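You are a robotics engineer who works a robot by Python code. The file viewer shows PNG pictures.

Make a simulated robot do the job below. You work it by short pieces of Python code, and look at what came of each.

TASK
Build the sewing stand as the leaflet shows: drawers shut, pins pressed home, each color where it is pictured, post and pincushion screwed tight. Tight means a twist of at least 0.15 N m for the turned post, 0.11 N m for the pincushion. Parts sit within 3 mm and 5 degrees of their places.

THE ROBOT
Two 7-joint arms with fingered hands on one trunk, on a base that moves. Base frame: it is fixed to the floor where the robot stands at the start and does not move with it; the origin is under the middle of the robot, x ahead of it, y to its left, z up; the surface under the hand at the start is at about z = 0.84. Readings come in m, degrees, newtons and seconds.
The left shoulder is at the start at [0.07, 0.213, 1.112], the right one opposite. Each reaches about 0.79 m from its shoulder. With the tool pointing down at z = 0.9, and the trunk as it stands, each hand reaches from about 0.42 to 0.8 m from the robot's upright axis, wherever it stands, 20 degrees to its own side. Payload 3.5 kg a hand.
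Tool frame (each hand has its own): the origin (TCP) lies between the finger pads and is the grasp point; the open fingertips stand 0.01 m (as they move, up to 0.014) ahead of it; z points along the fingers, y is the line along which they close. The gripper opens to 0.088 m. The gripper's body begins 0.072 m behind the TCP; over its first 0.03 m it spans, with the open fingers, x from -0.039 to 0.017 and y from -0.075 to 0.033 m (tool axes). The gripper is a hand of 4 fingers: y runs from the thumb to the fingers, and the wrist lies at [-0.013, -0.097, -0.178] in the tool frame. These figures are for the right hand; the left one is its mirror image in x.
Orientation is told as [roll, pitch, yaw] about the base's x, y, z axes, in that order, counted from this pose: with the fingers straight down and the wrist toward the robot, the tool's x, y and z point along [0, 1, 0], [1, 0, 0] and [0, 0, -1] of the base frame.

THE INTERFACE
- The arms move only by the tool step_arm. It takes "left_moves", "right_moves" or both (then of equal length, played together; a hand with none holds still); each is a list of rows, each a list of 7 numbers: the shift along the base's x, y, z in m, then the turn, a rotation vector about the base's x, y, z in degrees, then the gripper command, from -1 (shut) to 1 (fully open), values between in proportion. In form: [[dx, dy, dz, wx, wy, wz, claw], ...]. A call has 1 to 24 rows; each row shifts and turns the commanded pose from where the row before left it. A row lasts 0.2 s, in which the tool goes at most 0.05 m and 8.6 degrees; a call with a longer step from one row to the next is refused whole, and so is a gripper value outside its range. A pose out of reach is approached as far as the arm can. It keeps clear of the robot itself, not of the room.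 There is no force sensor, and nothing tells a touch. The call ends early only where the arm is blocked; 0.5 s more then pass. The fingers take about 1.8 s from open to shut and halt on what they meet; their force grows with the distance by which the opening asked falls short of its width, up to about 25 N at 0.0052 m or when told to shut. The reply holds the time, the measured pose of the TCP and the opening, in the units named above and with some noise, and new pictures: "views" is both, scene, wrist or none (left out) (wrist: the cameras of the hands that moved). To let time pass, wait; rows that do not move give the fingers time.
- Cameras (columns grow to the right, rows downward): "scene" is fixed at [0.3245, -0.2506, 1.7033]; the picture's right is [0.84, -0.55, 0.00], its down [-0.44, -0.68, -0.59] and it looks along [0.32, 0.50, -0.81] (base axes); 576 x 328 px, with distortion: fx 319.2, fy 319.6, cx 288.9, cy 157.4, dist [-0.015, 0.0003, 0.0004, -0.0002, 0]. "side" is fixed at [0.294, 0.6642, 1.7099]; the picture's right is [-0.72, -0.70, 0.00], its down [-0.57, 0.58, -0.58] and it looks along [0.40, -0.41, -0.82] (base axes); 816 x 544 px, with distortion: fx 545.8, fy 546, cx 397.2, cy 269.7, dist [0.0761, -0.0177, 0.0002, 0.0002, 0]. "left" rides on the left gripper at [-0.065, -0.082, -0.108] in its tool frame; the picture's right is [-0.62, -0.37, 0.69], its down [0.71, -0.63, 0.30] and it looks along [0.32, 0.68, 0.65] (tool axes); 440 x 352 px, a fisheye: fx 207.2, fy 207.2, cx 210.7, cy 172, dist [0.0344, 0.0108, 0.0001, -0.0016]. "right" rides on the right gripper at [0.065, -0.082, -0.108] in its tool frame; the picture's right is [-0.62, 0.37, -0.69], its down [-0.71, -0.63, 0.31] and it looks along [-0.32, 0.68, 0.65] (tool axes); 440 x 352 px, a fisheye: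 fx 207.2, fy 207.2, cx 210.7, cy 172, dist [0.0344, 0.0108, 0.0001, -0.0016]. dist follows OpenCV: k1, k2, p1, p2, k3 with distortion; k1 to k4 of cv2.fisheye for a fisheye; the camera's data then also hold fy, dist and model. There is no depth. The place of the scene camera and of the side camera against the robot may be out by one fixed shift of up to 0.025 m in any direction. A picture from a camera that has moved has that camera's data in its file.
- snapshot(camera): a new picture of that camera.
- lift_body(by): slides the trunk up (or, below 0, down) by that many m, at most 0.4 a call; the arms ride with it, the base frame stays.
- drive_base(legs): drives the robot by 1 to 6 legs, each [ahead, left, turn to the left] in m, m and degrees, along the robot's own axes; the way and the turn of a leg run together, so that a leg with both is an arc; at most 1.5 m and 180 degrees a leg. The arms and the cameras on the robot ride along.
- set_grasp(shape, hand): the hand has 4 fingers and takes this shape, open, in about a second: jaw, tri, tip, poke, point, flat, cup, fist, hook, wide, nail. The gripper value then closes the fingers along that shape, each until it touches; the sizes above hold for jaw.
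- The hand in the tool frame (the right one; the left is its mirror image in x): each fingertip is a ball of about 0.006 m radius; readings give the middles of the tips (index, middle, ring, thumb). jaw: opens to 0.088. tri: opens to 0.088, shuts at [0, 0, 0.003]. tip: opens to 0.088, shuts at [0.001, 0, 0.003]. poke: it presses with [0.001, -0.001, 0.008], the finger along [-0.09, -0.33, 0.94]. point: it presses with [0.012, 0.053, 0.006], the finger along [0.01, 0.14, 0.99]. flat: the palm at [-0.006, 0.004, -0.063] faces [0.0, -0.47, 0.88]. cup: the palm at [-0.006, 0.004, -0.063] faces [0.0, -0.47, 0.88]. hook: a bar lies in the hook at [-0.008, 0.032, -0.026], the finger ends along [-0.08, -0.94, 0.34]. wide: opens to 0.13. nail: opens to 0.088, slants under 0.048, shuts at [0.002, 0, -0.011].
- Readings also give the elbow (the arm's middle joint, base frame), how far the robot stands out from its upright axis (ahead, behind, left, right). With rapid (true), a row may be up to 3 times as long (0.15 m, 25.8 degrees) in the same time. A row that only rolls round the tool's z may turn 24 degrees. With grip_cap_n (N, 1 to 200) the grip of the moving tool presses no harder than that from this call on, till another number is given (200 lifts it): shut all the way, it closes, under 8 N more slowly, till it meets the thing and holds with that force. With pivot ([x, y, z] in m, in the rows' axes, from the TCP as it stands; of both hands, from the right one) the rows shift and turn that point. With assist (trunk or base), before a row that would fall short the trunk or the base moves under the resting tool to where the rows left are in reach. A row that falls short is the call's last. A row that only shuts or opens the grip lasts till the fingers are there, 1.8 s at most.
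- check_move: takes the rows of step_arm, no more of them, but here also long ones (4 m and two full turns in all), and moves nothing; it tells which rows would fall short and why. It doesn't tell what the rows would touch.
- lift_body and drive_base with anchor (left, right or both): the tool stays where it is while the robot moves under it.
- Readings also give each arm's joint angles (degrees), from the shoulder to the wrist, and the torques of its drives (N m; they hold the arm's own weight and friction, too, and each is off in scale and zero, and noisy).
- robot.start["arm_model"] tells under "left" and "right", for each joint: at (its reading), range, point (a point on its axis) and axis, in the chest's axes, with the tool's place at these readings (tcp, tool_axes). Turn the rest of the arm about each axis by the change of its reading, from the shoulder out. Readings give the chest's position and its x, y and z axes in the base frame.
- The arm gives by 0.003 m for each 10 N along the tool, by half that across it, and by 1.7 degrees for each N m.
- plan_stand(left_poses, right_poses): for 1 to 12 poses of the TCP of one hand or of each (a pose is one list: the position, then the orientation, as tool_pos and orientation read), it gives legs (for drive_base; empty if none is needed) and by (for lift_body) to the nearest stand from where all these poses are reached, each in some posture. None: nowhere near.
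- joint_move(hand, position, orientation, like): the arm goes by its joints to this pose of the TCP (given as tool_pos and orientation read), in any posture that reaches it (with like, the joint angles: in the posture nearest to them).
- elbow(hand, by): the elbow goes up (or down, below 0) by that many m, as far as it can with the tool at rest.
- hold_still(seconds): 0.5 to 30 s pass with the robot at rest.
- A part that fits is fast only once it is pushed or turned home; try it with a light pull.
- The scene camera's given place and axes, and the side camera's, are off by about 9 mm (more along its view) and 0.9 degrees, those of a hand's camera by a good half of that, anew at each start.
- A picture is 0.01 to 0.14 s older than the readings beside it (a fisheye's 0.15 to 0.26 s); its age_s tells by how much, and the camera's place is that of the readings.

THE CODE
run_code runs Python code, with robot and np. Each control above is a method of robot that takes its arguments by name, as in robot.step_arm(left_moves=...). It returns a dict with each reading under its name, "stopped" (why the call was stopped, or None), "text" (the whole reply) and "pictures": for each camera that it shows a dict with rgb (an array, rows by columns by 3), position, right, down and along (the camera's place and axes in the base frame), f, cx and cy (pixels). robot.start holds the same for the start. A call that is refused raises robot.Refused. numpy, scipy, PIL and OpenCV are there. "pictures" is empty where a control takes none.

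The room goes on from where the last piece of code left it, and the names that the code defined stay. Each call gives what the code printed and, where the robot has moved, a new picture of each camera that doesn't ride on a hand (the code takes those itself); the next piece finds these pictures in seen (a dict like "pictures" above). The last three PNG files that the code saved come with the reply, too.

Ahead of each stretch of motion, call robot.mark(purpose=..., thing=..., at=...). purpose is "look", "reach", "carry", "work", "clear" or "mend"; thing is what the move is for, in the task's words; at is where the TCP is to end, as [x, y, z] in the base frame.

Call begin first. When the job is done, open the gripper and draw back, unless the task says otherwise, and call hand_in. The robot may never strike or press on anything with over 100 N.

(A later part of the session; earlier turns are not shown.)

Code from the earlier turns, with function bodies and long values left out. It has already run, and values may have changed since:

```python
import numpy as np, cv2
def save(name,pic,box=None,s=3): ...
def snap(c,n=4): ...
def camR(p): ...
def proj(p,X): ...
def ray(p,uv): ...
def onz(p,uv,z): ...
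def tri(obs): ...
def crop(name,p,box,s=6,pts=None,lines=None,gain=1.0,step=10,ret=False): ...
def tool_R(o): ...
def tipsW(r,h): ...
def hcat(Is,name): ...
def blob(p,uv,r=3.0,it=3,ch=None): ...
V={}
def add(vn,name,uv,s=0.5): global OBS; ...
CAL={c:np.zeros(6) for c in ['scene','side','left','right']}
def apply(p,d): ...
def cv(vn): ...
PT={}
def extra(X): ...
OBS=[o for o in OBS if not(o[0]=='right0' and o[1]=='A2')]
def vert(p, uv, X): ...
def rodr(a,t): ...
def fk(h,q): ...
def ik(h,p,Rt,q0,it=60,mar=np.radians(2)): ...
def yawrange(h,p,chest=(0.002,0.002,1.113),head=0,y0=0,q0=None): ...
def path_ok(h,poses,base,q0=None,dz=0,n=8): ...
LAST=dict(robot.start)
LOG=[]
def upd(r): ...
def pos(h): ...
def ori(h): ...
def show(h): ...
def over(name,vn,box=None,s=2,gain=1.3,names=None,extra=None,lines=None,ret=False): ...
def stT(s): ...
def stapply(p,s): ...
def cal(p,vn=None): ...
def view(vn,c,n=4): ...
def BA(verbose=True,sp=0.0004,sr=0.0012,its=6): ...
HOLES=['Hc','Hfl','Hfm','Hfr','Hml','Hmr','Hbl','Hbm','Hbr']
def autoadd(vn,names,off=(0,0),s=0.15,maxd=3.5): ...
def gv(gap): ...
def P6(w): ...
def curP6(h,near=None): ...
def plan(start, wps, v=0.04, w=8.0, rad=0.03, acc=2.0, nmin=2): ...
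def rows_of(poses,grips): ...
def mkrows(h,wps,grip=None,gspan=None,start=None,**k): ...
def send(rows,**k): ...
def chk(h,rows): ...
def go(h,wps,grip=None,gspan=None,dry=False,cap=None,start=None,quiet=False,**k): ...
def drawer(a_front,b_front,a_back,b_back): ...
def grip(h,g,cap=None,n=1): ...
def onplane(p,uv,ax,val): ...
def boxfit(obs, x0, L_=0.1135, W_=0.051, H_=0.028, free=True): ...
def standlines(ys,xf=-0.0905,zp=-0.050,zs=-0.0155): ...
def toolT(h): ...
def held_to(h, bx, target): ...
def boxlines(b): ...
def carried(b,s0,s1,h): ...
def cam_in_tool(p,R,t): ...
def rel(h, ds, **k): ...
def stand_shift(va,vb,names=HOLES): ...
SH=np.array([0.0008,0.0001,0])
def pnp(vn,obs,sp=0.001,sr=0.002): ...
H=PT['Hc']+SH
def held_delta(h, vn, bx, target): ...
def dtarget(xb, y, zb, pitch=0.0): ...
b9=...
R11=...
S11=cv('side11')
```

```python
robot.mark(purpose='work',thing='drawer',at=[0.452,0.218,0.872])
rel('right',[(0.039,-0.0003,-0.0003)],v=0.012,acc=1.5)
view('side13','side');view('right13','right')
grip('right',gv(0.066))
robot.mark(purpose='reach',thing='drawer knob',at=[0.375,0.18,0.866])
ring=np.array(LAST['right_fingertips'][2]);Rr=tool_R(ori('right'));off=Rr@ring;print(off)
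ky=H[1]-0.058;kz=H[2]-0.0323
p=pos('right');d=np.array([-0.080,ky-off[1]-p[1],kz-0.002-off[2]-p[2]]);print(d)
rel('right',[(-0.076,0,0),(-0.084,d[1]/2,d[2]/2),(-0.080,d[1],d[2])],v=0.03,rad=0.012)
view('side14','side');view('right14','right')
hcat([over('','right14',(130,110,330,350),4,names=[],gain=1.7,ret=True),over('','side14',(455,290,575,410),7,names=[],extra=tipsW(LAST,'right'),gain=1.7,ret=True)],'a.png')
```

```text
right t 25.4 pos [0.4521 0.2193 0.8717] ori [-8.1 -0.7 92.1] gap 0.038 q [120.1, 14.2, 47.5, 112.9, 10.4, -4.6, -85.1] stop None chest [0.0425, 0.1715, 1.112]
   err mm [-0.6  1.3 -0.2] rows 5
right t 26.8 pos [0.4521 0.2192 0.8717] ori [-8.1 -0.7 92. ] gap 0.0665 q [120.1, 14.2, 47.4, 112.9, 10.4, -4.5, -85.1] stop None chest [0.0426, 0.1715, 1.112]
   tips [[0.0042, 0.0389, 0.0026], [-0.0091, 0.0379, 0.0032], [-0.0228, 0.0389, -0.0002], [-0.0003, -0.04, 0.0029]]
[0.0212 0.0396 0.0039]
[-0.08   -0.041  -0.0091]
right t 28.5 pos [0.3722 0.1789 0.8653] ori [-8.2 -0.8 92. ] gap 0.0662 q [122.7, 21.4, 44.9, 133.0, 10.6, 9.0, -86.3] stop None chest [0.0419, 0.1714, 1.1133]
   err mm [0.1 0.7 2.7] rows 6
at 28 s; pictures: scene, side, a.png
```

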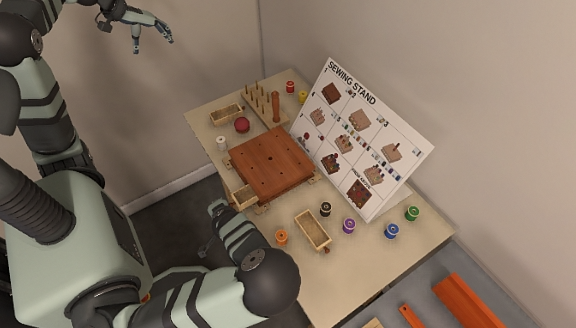

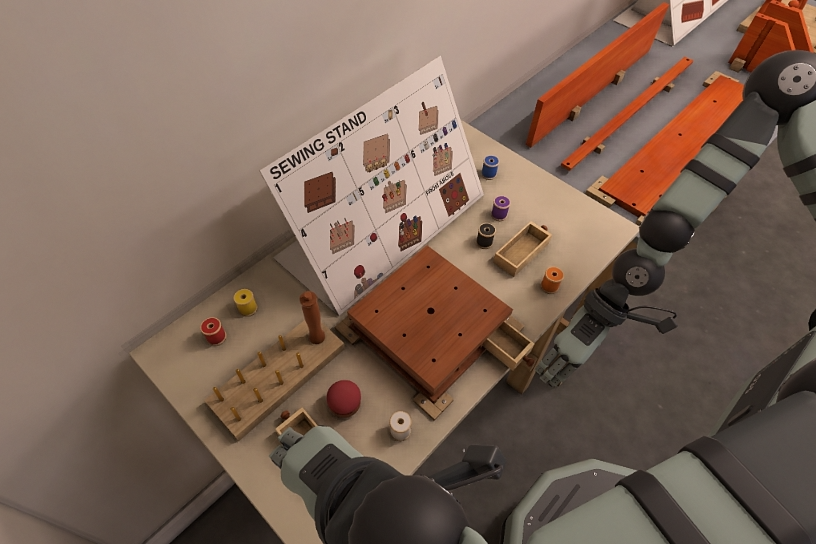

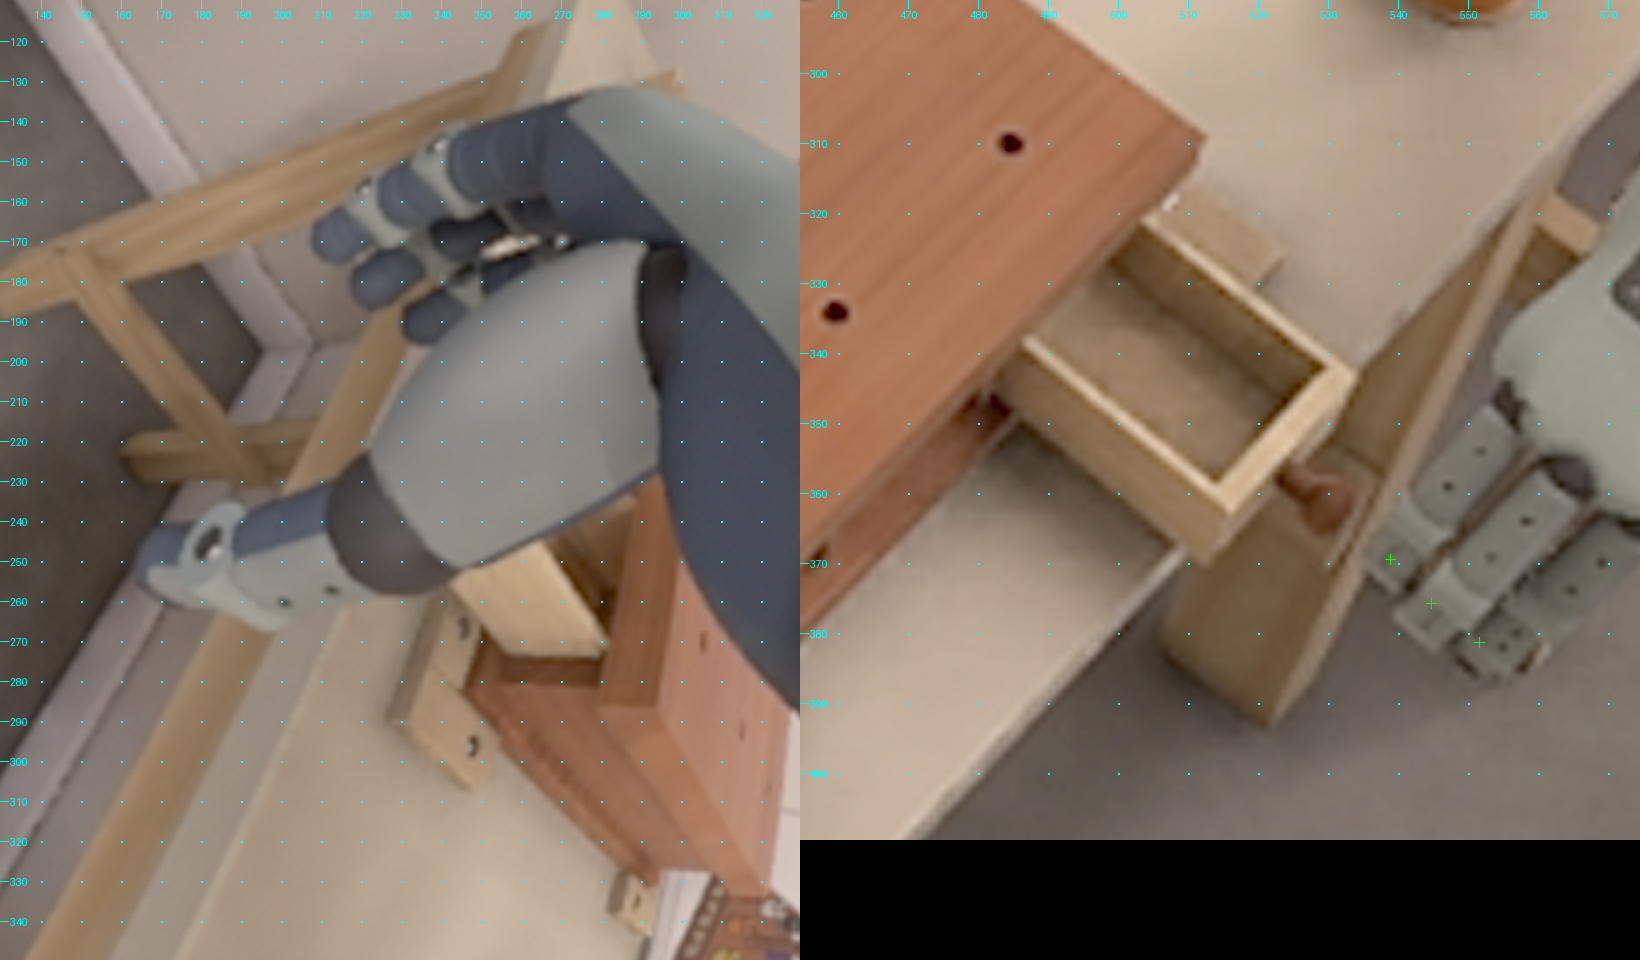

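```python
S14=cv('side14')
print(onz(S14,(515.6,363),H[2]-0.019)-H,onz(S14,(534,343),H[2]-0.019)-H,'knob',onz(S14,(529.3,361.7),H[2]-0.034)-H,'ring',tipsW(LAST,'right')[2]-H)
rx=tipsW(LAST,'right')[2][0]-H[0]
dx=(-0.0955-0.018-0.006)-rx;print(dx)
robot.mark(purpose='work',thing='drawer',at=[float(pos('right')[0]+dx),0.179,0.865])
rel('right',[(dx,0,0)],v=0.012,acc=2.5)
view('side15','side');view('right15','right')
hcat([over('','right15',(130,150,330,350),4,names=[],gain=1.7,ret=True),over('','side15',(455,290,555,390),8,names=[],extra=tipsW(LAST,'right'),gain=1.7,ret=True)],'a.png')
```

```text
[-0.1606 -0.0333 -0.019 ] [-0.1602 -0.0847 -0.019 ] knob [-0.1729 -0.0591 -0.034 ] ring [-0.193  -0.0573 -0.0315]
0.07350635905728396
right t 30.6 pos [0.4447 0.1786 0.862 ] ori [-8.  -0.7 92. ] gap 0.0662 q [120.6, 20.5, 43.3, 117.8, 8.9, -3.6, -90.5] stop None chest [0.0421, 0.1711, 1.1133]
   err mm [-1.  -0.3 -3.3] rows 9
at 31 s; pictures: scene, side, a.png
```

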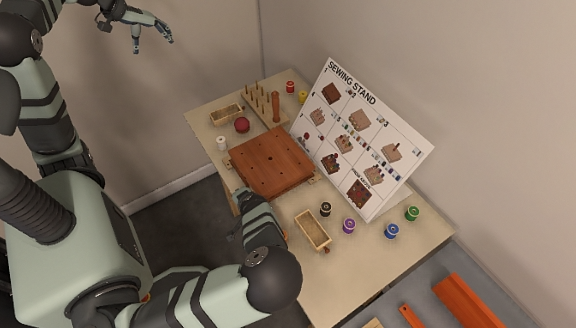

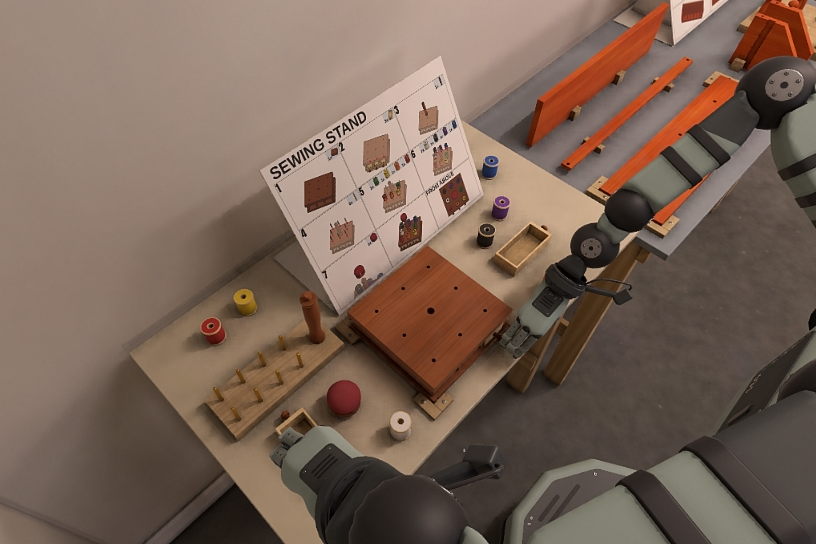

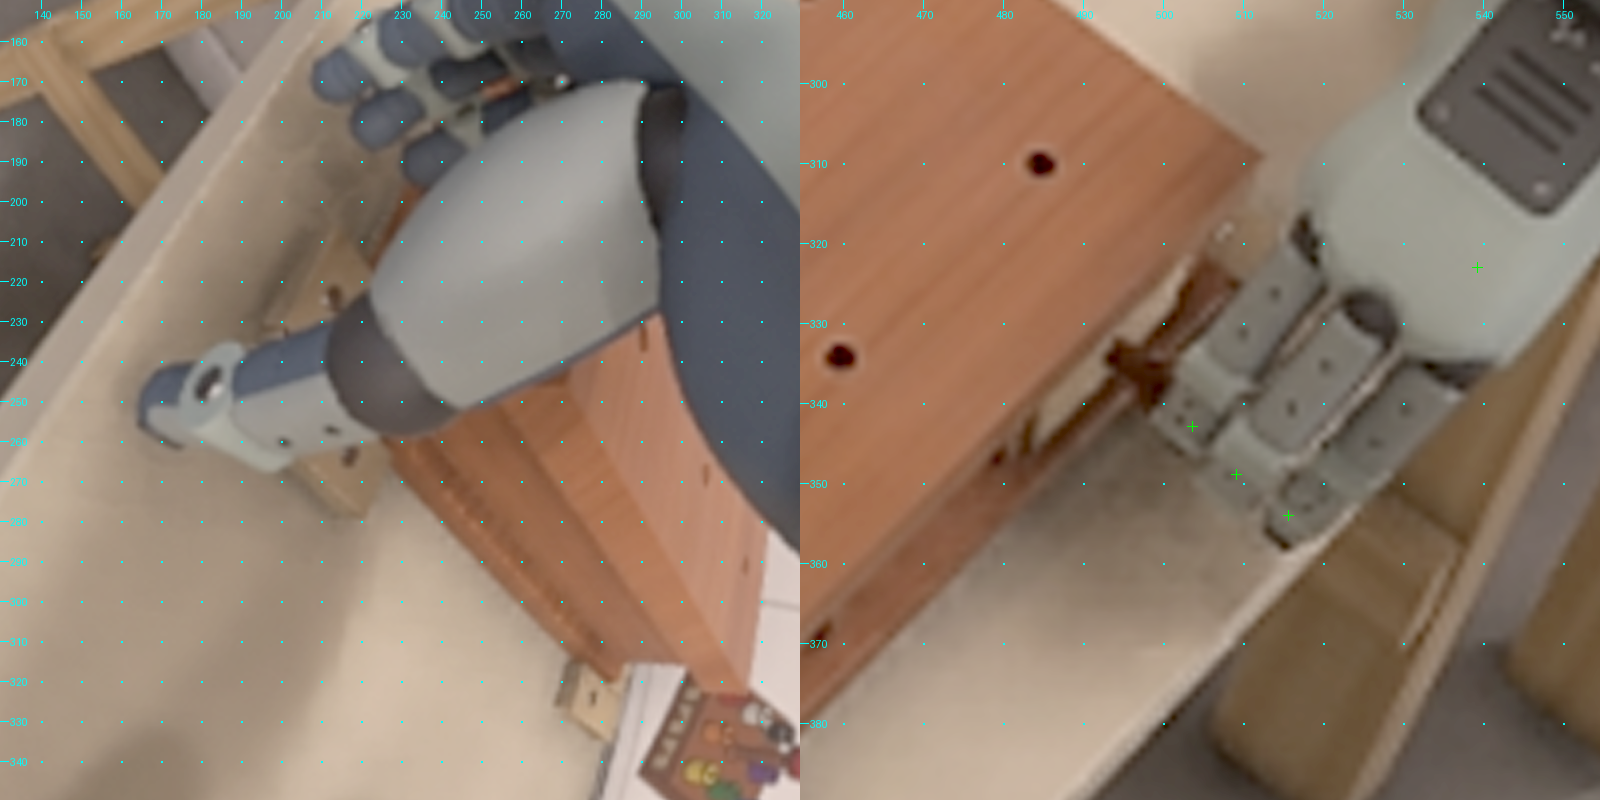

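```python
def fl(xf,yc): 
    return [[H+[xf,yc+.0253,-0.0173],H+[xf,yc+.0253,-0.0473],H+[xf,yc-.0253,-0.0473],H+[xf,yc-.0253,-0.0173]]]
view('side15','side',10)
hcat([over('','side15',(470,310,520,360),16,names=[],gain=2.2,ret=True),over('','side15',(470,310,520,360),16,names=[],gain=2.2,lines=fl(-0.0955,-0.058)+[[H+[-0.102,-0.1,-0.0473],H+[-0.102,0.1,-0.0473]]],ret=True)],'a.png')
```

```text
at 31 s; pictures: a.png
```

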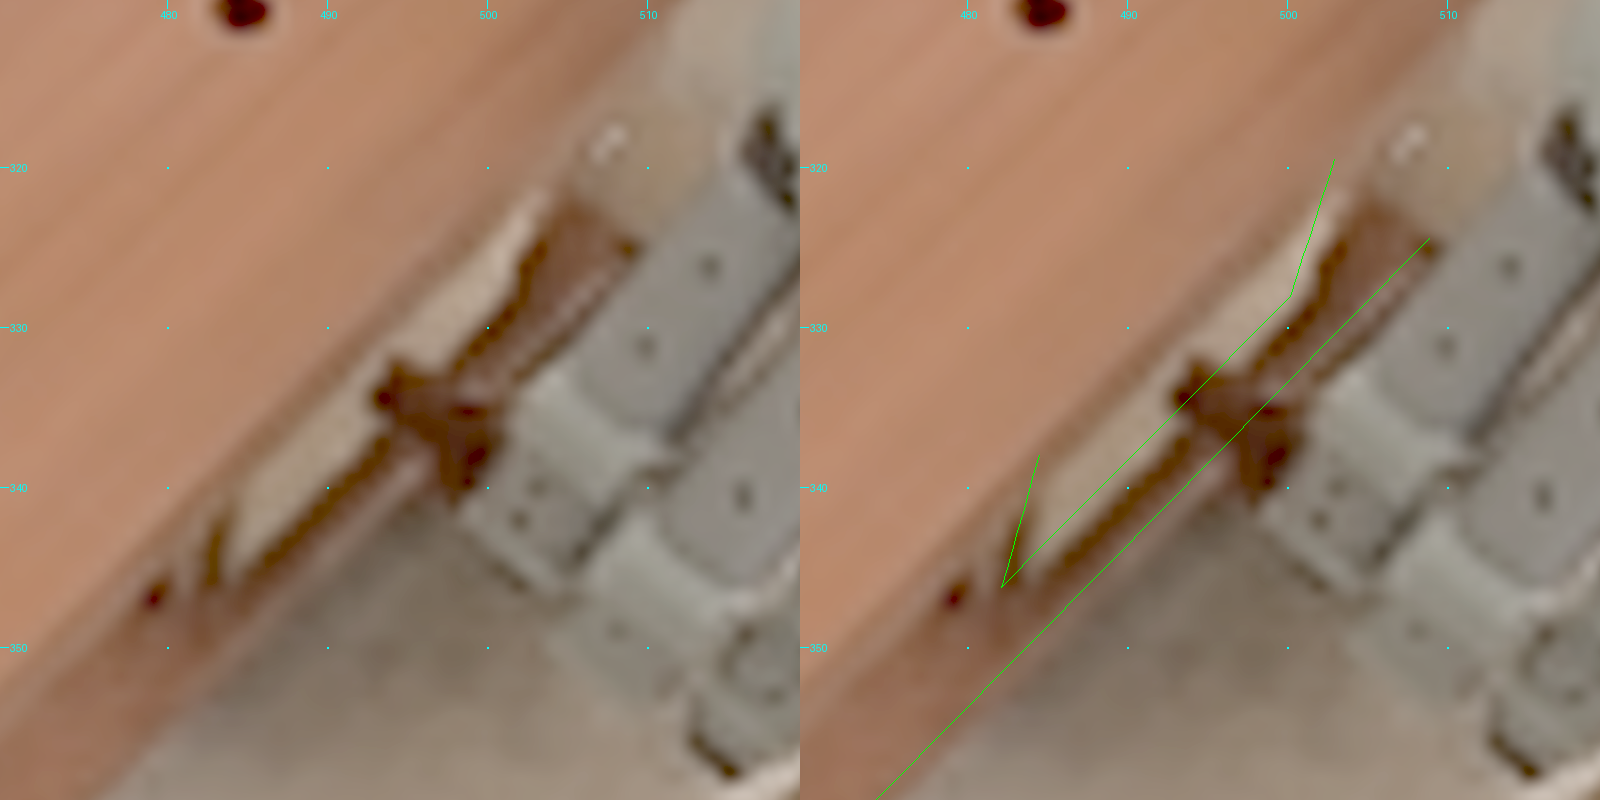

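```python
rel('right',[(0.004,0,0)],v=0.003,acc=1)
view('side16','side',10)
hcat([over('','side16',(470,310,520,360),16,names=[],gain=2.2,ret=True),over('','side16',(470,310,520,360),16,names=[],gain=2.2,lines=fl(-0.0955,-0.058)+[[H+[-0.102,-0.1,-0.0473],H+[-0.102,0.1,-0.0473]]],ret=True)],'a.png')
print(LAST['right_fingertips'],[l['right_joint torques'] for l in LOG[-3:]])
```

```text
right t 31.4 pos [0.4481 0.1782 0.8632] ori [-8.  -0.7 92. ] gap 0.0662 q [120.4, 20.4, 43.2, 117.0, 8.8, -4.2, -90.6] stop None chest [0.042, 0.1711, 1.1133]
   err mm [-0.6 -0.4  1.2] rows 3
[[0.0042, 0.0389, 0.0026], [-0.0095, 0.0391, 0.0031], [-0.0228, 0.0389, -0.0002], [-0.0003, -0.04, 0.0029]] [[10.38, -0.26, 2.78, -0.23, -0.49, 0.3, -0.04], [12.15, 0.06, 3.36, -0.96, -0.54, 0.17, -0.02], [12.96, -0.68, 3.73, -1.38, -0.46, 0.41, 0.02]]
at 31 s; pictures: scene, side, a.png
```

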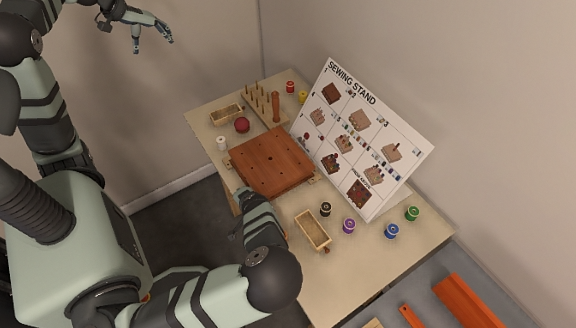

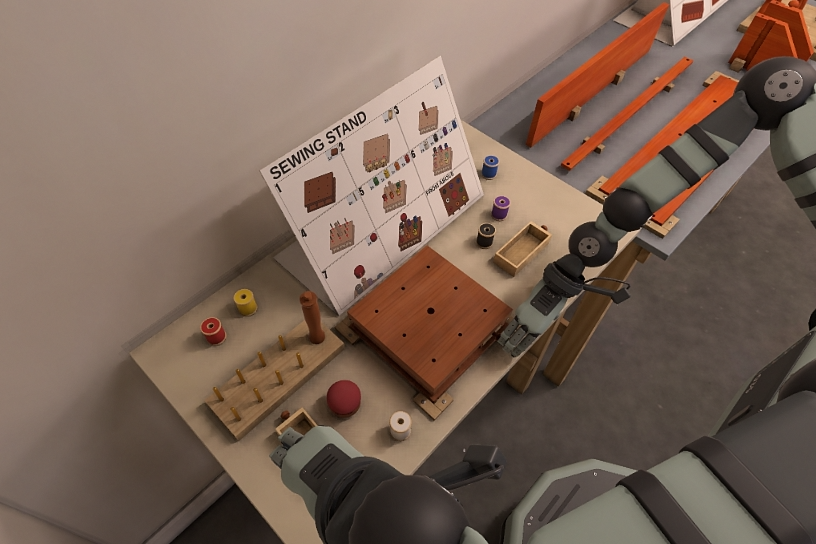

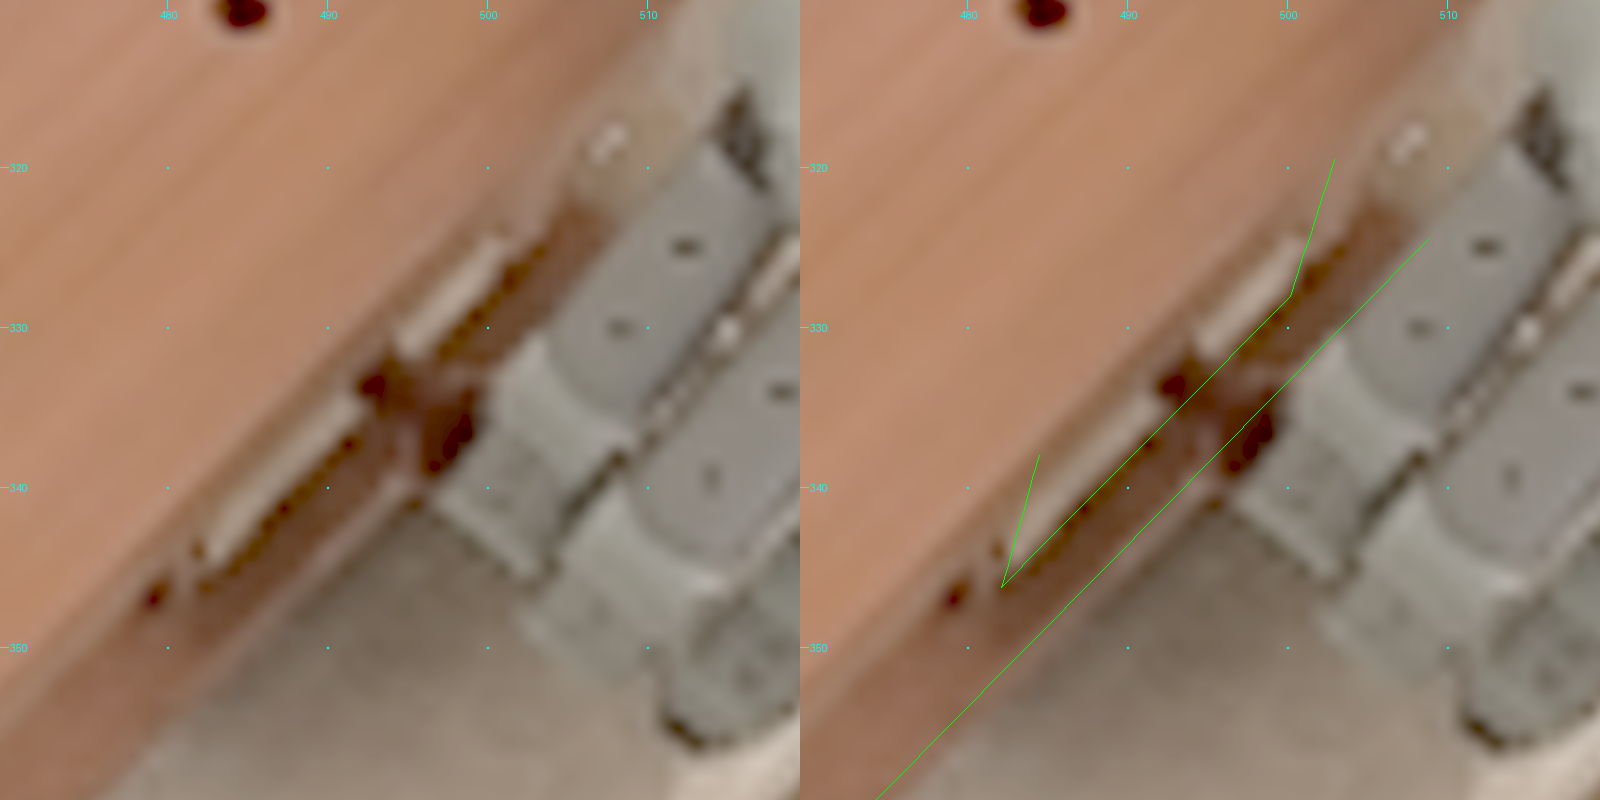

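```python
rel('right',[(0.002,0,0)],v=0.003,acc=1)
view('side17','side',10)
hcat([over('','side17',(470,310,520,360),16,names=[],gain=2.2,ret=True),over('','side17',(470,310,520,360),16,names=[],gain=2.2,lines=fl(-0.0955,-0.058)+[[H+[-0.102,-0.1,-0.0473],H+[-0.102,0.1,-0.0473]]],ret=True)],'a.png')
print(LAST['right_fingertips'],[l['right_joint torques'] for l in LOG[-3:]])
DB=drawer('B1','B2','B3','B4');gB=DB[0]+DB[1]*0.016;print(DB,gB)
zb=DB[0][2]-0.010
wps=[(0.425,0.17,0.875,-5,0,92),(0.45,0.08,0.96,0,0,120),(gB[0],gB[1],0.96,0,0,90+DB[3]),(gB[0],gB[1],0.915,0,0,90+DB[3])]
go('right',wps,dry=True,rad=0.05)
for r_ in path_ok('right',wps+[(gB[0],gB[1],zb,0,0,90+DB[3])],(0.04,0.17),q0=LAST['right_joint angles']): print(r_)
```

```text
right t 32.3 pos [0.4498 0.178  0.8626] ori [-8.  -0.7 92.4] gap 0.0662 q [120.4, 20.4, 43.1, 116.6, 8.7, -4.8, -91.0] stop None chest [0.0415, 0.1711, 1.1133]
   err mm [-0.3 -0.2 -0.6] rows 2
[[0.0042, 0.0389, 0.0026], [-0.0095, 0.0391, 0.0031], [-0.0223, 0.04, -0.0001], [-0.0003, -0.04, 0.0029]] [[12.15, 0.06, 3.36, -0.96, -0.54, 0.17, -0.02], [12.96, -0.68, 3.73, -1.38, -0.46, 0.41, 0.02], [12.81, 0.12, 3.6, -2.11, -0.5, 1.1, -0.01]]
(array([ 0.5712, -0.0343,  0.8701]), array([-0.0034,  1.    ,  0.    ]), np.float64(0.11292097579944084), np.float64(90.19370640504717)) [ 0.5711 -0.0183  0.8701]
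15 every row is in reach
right fingertips at the last pose, as now bent (base frame): [[0.533, -0.023, 0.912], [0.533, -0.009, 0.912], [0.532, 0.004, 0.915], [0.612, -0.018, 0.912]]
(np.float64(0.0), [123, 22, 44, 121, 11, -6, -88])
(np.float64(0.0), [134, 28, 38, 105, 14, -54, -113])
(np.float64(0.1), [114, 3, 9, 46, -25, -108, -150])
(np.float64(0.1), [107, 4, 10, 42, -35, -106, -140])
(np.float64(0.1), [99, 3, 8, 37, -38, -103, -139])
at 32 s; pictures: scene, side, a.png
```

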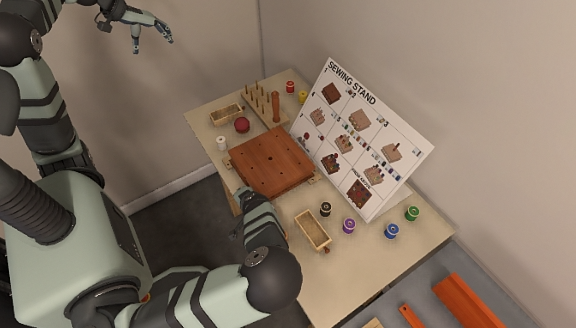

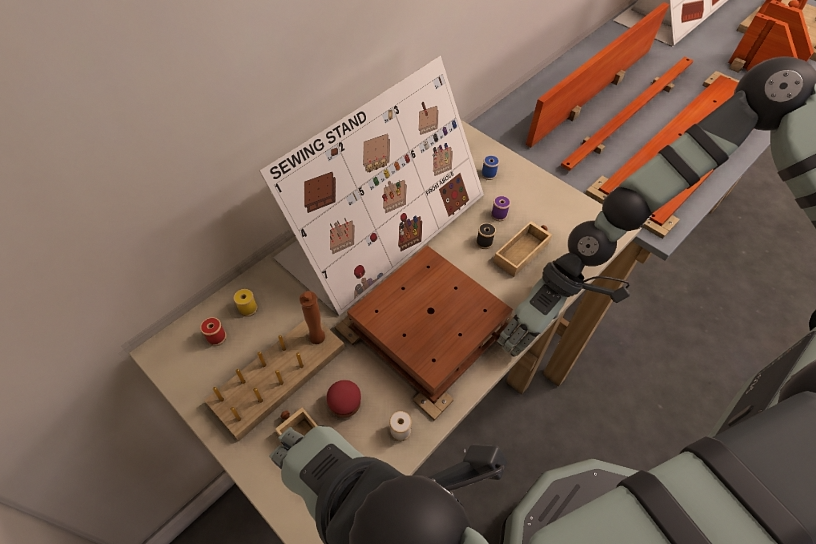

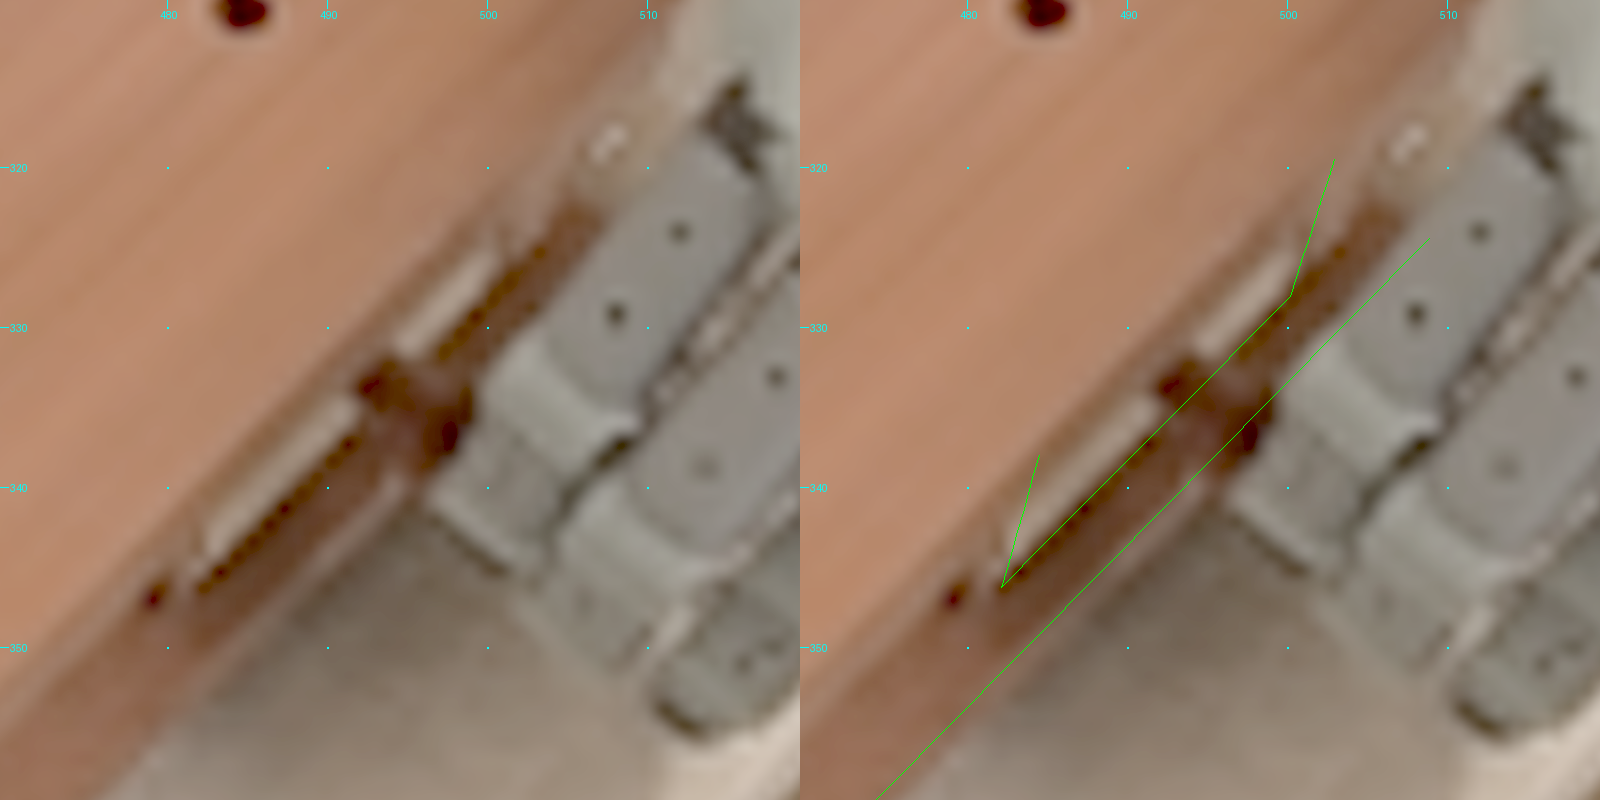

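```python
robot.mark(purpose='reach',thing='drawer',at=[float(gB[0]),float(gB[1]),float(zb)])
go('right',wps,grip=gv(0.072),gspan=(1,3),rad=0.05)
view('right18','right');view('side18','side')
over('a.png','right18',s=3,names=['B1','B2','B3','B4','Bk','Sorange','Sblack','Hc','Hfr','Hmr','Hbr','Cfr','sc1','sc2','Hfm'])
```

```text
right t 35.7 pos [ 0.5737 -0.017   0.9138] ori [  -0.1    0.2 -179.9] gap 0.0721 q [111.4, 1.0, 5.6, 47.6, -19.9, -101.3, -156.3] stop None chest [0.0437, 0.1721, 1.1121]
   err mm [ 2.6  1.3 -1.2] rows 15
at 36 s; pictures: scene, side, a.png
```

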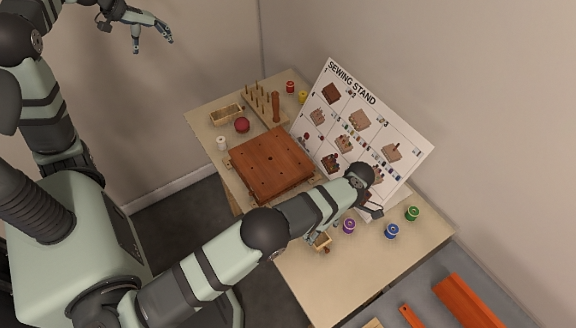

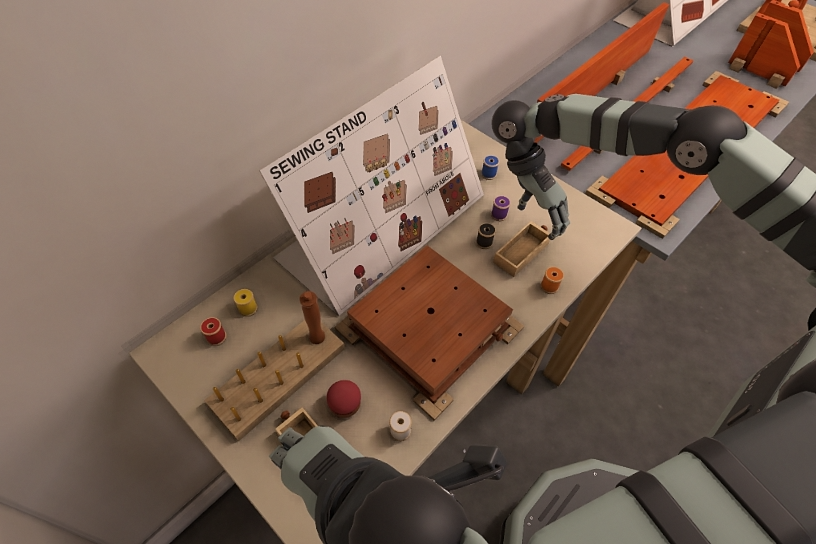

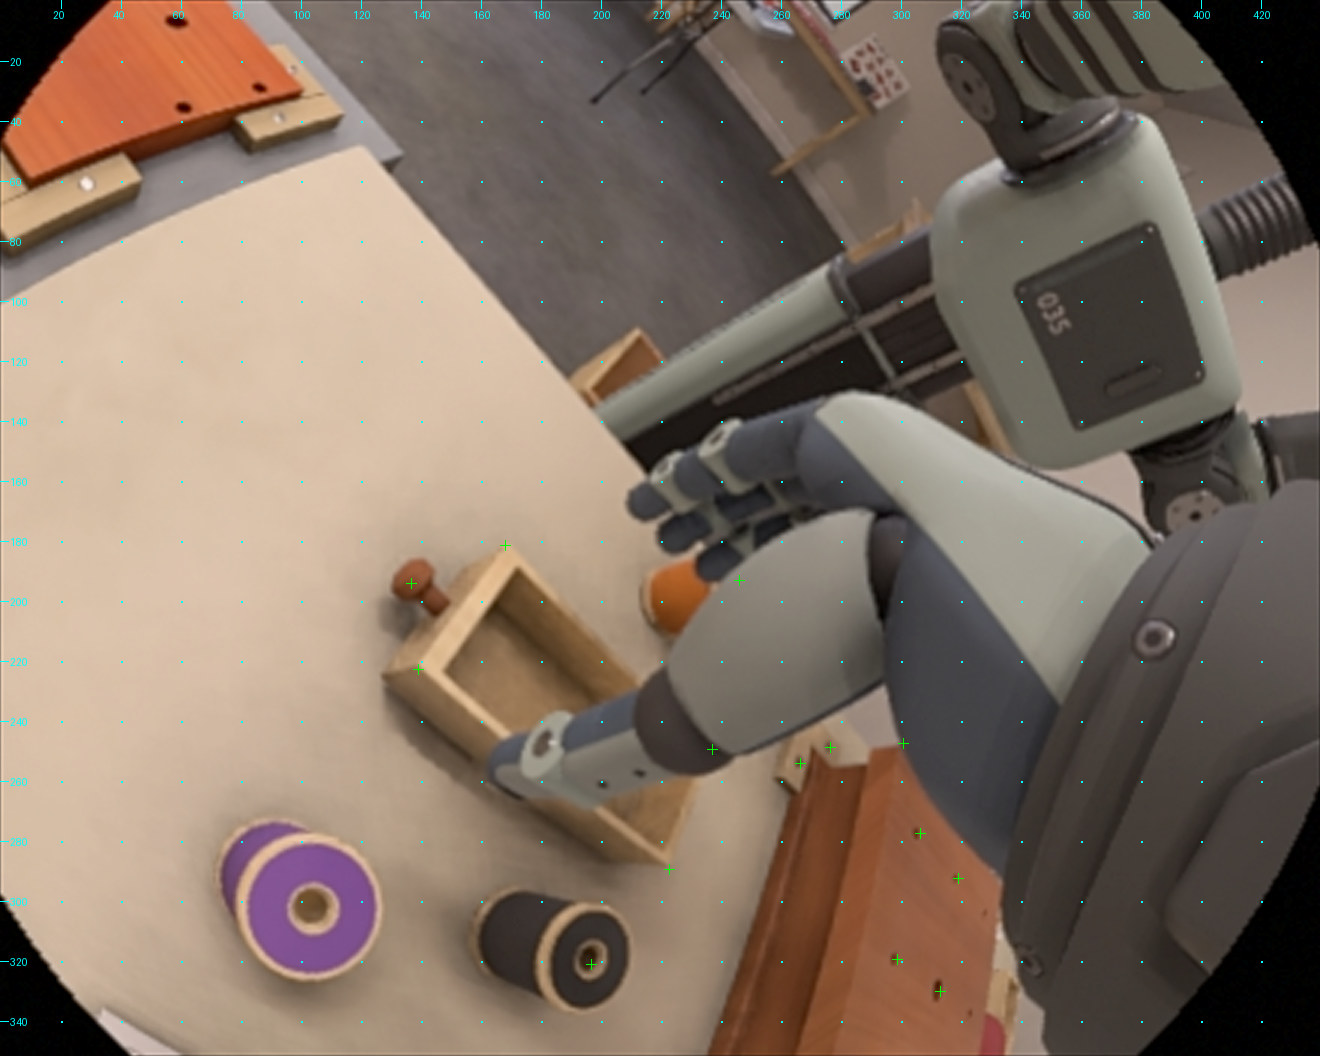

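```python
def rebase(Rz,t):
    # the stand moved: carry its landmarks and their old picks along
    global OBS
    c=PT['Hc'].copy();R=rodr([0,0,1],Rz);new={n:R@(PT[n]-c)+c+t for n in PT if n[0] in 'HC'}
    OBS=[(o[0],o[1],o[2]+proj(cv(o[0]),new[o[1]])[0]-proj(cv(o[0]),PT[o[1]])[0],o[3]) if o[1] in new else o for o in OBS]
    PT.update(new)
rebase(0,SH);SH=np.zeros(3)
for n,uv,s in [('B2',(168.6,180.8),.6),('B1',(139,220.6),.6),('B4',(222.6,288),.6),('Spurple',(104.2,301.3),.3),('Sblack',(196.6,319),.3),('sc1',(265.8,253.6),.6)]: add('right18',n,uv,s)
autoadd('right18',['Hc','Hmr','Hfr','Hfm'],s=.25)
BA(sp=0.001,sr=0.002)
H=PT['Hc'].copy()
DB=drawer('B1','B2','B3','B4');gB=DB[0]+DB[1]*0.015;zb=DB[0][2]-0.010;print(DB,gB)
def tcp_vis(vn):
    # TCP by the pictures: the calibrated camera pose, taken back along the mount
    p=cv(vn);p0=apply(V[vn],CAL[V[vn]['cam']]);h=p['cam']
    R=tool_R(V[vn]['ori']);m=np.array([0.065 if h=='right' else -0.065,-0.082,-0.108])
    return V[vn]['position']-R@m+(p['position']-p0['position'])
t=tcp_vis('right18');print('tcp by vision',t,'reading',pos('right'))
d=np.r_[gB[:2],zb]-t
rel('right',[(d[0],d[1],-0.02),d],v=0.025,rad=0.01)
grip('right',-1,cap=10)
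view('right19','right')
over('a.png','right19',(110,130,300,330),5,names=['B1','B2','B3','B4'])
```

```text
right18 {'Hc': ([-1.2, -1.4], True), 'Hmr': ([-1.4, -1.1], True), 'Hfr': ([-1.5, -0.7], True), 'Hfm': ([-1.3, -0.9], True)}
rms 0.53 Hc [0.5858 0.2757 0.901 ] sd mm [0.71 0.58 0.72] pitch [ 0.066 -0.     0.   ]
scene [-7.1 -1.4 -9.5] [-0.24 -0.07 -0.02] sd [2.7 2.4 1.6] [0.13 0.16 0.12]
side [-0.9  6.2  0.3] [ 0.18  0.37 -0.22] sd [2.1 2.  1.6] [0.12 0.12 0.11]
left [-2.4 -3.3 -2.2] [ 0.1  0.5 -0.2] sd [0.7 0.7 1.1] [0.14 0.13 0.11]
right [ 3.9  4.5 -3. ] [ 0.33 -0.23  0.05] sd [0.5 0.5 0.7] [0.1  0.09 0.09]
stands {0: array([-0.0008, -0.0004,  0.0009])}
  vd right3 [-0.27 -0.39 -0.34] [0.01 0.   0.01]
  vd right5 [-0.23 -0.59  0.93] [ 0.08 -0.01 -0.03]
  vd right6 [-0.8   0.45 -0.33] [-0.04 -0.05  0.03]
  vd right18 [ 0.42  0.   -1.79] [-0.    0.06 -0.07]
(array([ 0.5705, -0.0348,  0.8703]), array([-0.0035,  1.    ,  0.    ]), np.float64(0.11325012134570187), np.float64(90.19921759910837)) [ 0.5705 -0.0198  0.8703]
tcp by vision [ 0.5732 -0.0174  0.9161] reading [ 0.5737 -0.017   0.9138]
right t 37.3 pos [ 0.5713 -0.0191  0.8602] ori [ -0.1   0.2 180. ] gap 0.0722 q [104.4, 1.1, 3.4, 45.1, -26.4, -96.7, -151.9] stop None chest [0.0425, 0.1732, 1.1128]
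   err mm [0.3 0.3 2.2] rows 5
right t 39.5 pos [ 0.5707 -0.0201  0.8602] ori [ -0.1   0.2 180. ] gap 0.0452 q [104.5, 1.0, 3.3, 45.5, -26.4, -96.4, -151.8] stop None chest [0.0425, 0.173, 1.1128]
   tips [[0.0049, 0.0278, 0.0032], [-0.0092, 0.0287, 0.0032], [-0.0227, 0.028, 0.0001], [0.0014, -0.0312, 0.0015]]
at 40 s; pictures: scene, side, a.png
```

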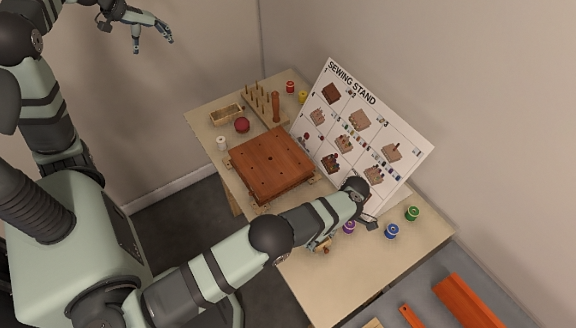

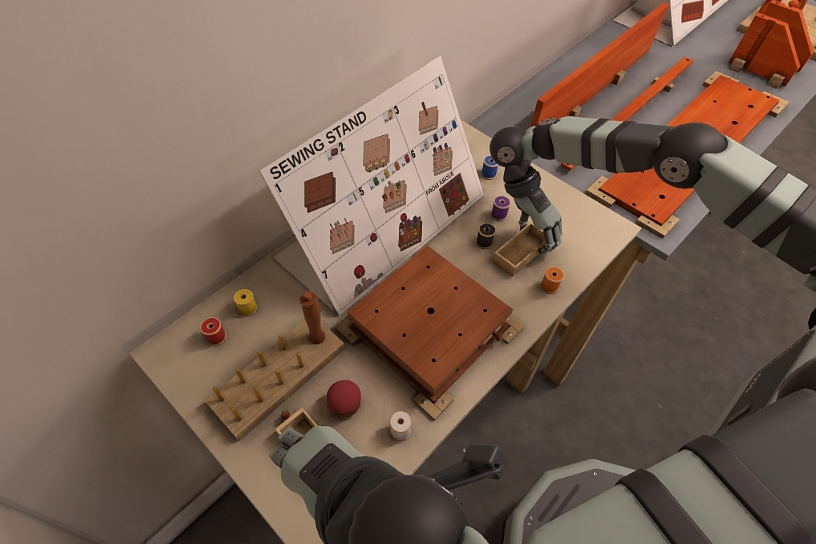

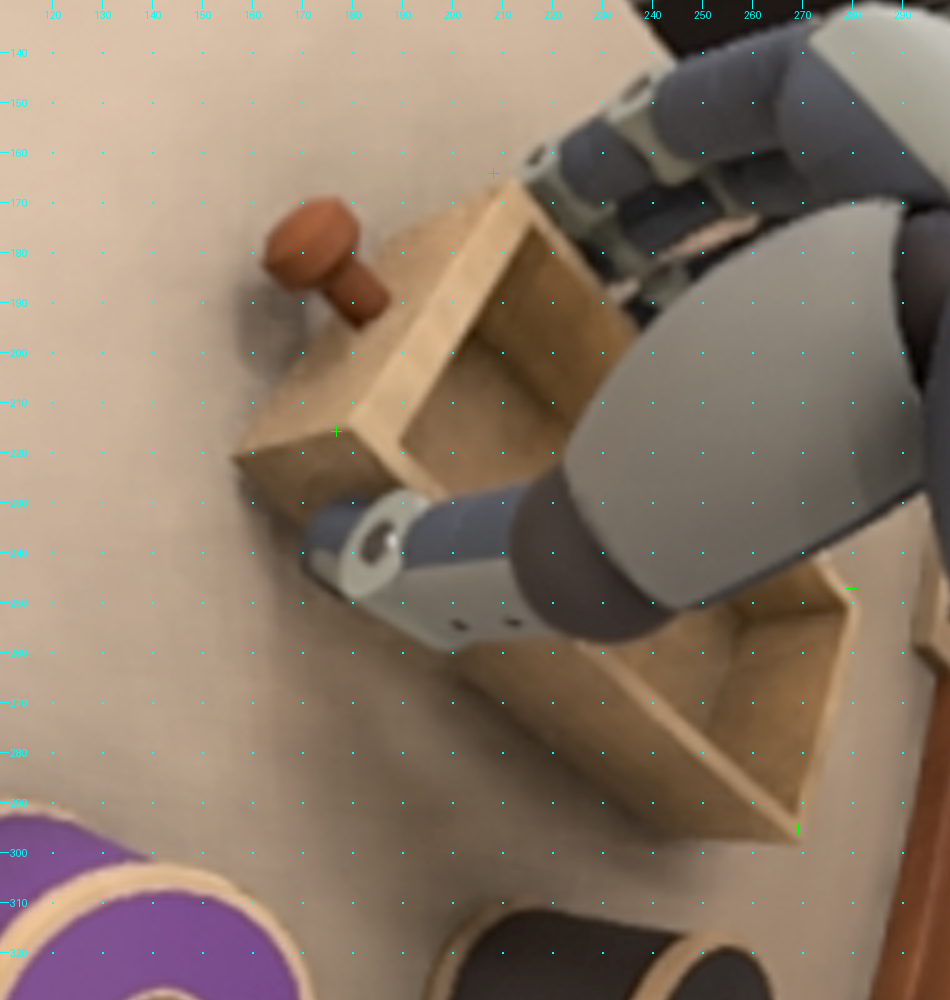

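```python
pre=[0.378,H[1]+0.002,0.877]
p=pos('right')
wps=[(p[0],p[1],0.945,180),(0.42,0.16,0.955,115),(0.372,0.265,0.935,90),(*pre,90)]
go('right',wps,dry=True,rad=[0.04,0.08,0.04])
robot.mark(purpose='carry',thing='drawer',at=[float(x) for x in pre])
go('right',wps,rad=[0.04,0.08,0.04])
view('right20','right');view('side20','side')
over('a.png','right20',(205,220,345,352),8,names=HOLES+['Cfr','sc1','sc2'],gain=2.0)
over('b.png','right20',(145,150,235,240),8,names=[],gain=1.5)
over('c.png','side20',(440,320,550,430),9,names=[],gain=1.9)
```

```text
17 every row is in reach
right fingertips at the last pose, as now bent (base frame): [[0.372, 0.306, 0.873], [0.386, 0.306, 0.873], [0.4, 0.306, 0.876], [0.376, 0.247, 0.874]]
right t 44.0 pos [0.3759 0.2789 0.8768] ori [ 0.1 -0.1 89.9] gap 0.0452 q [127.4, -1.4, 46.3, 116.3, 1.8, -1.7, -63.2] stop None chest [0.0425, 0.1717, 1.1116]
   err mm [-2.1  1.2 -0.2] rows 17
at 44 s; pictures: scene, side, a.png, b.png, c.png
```

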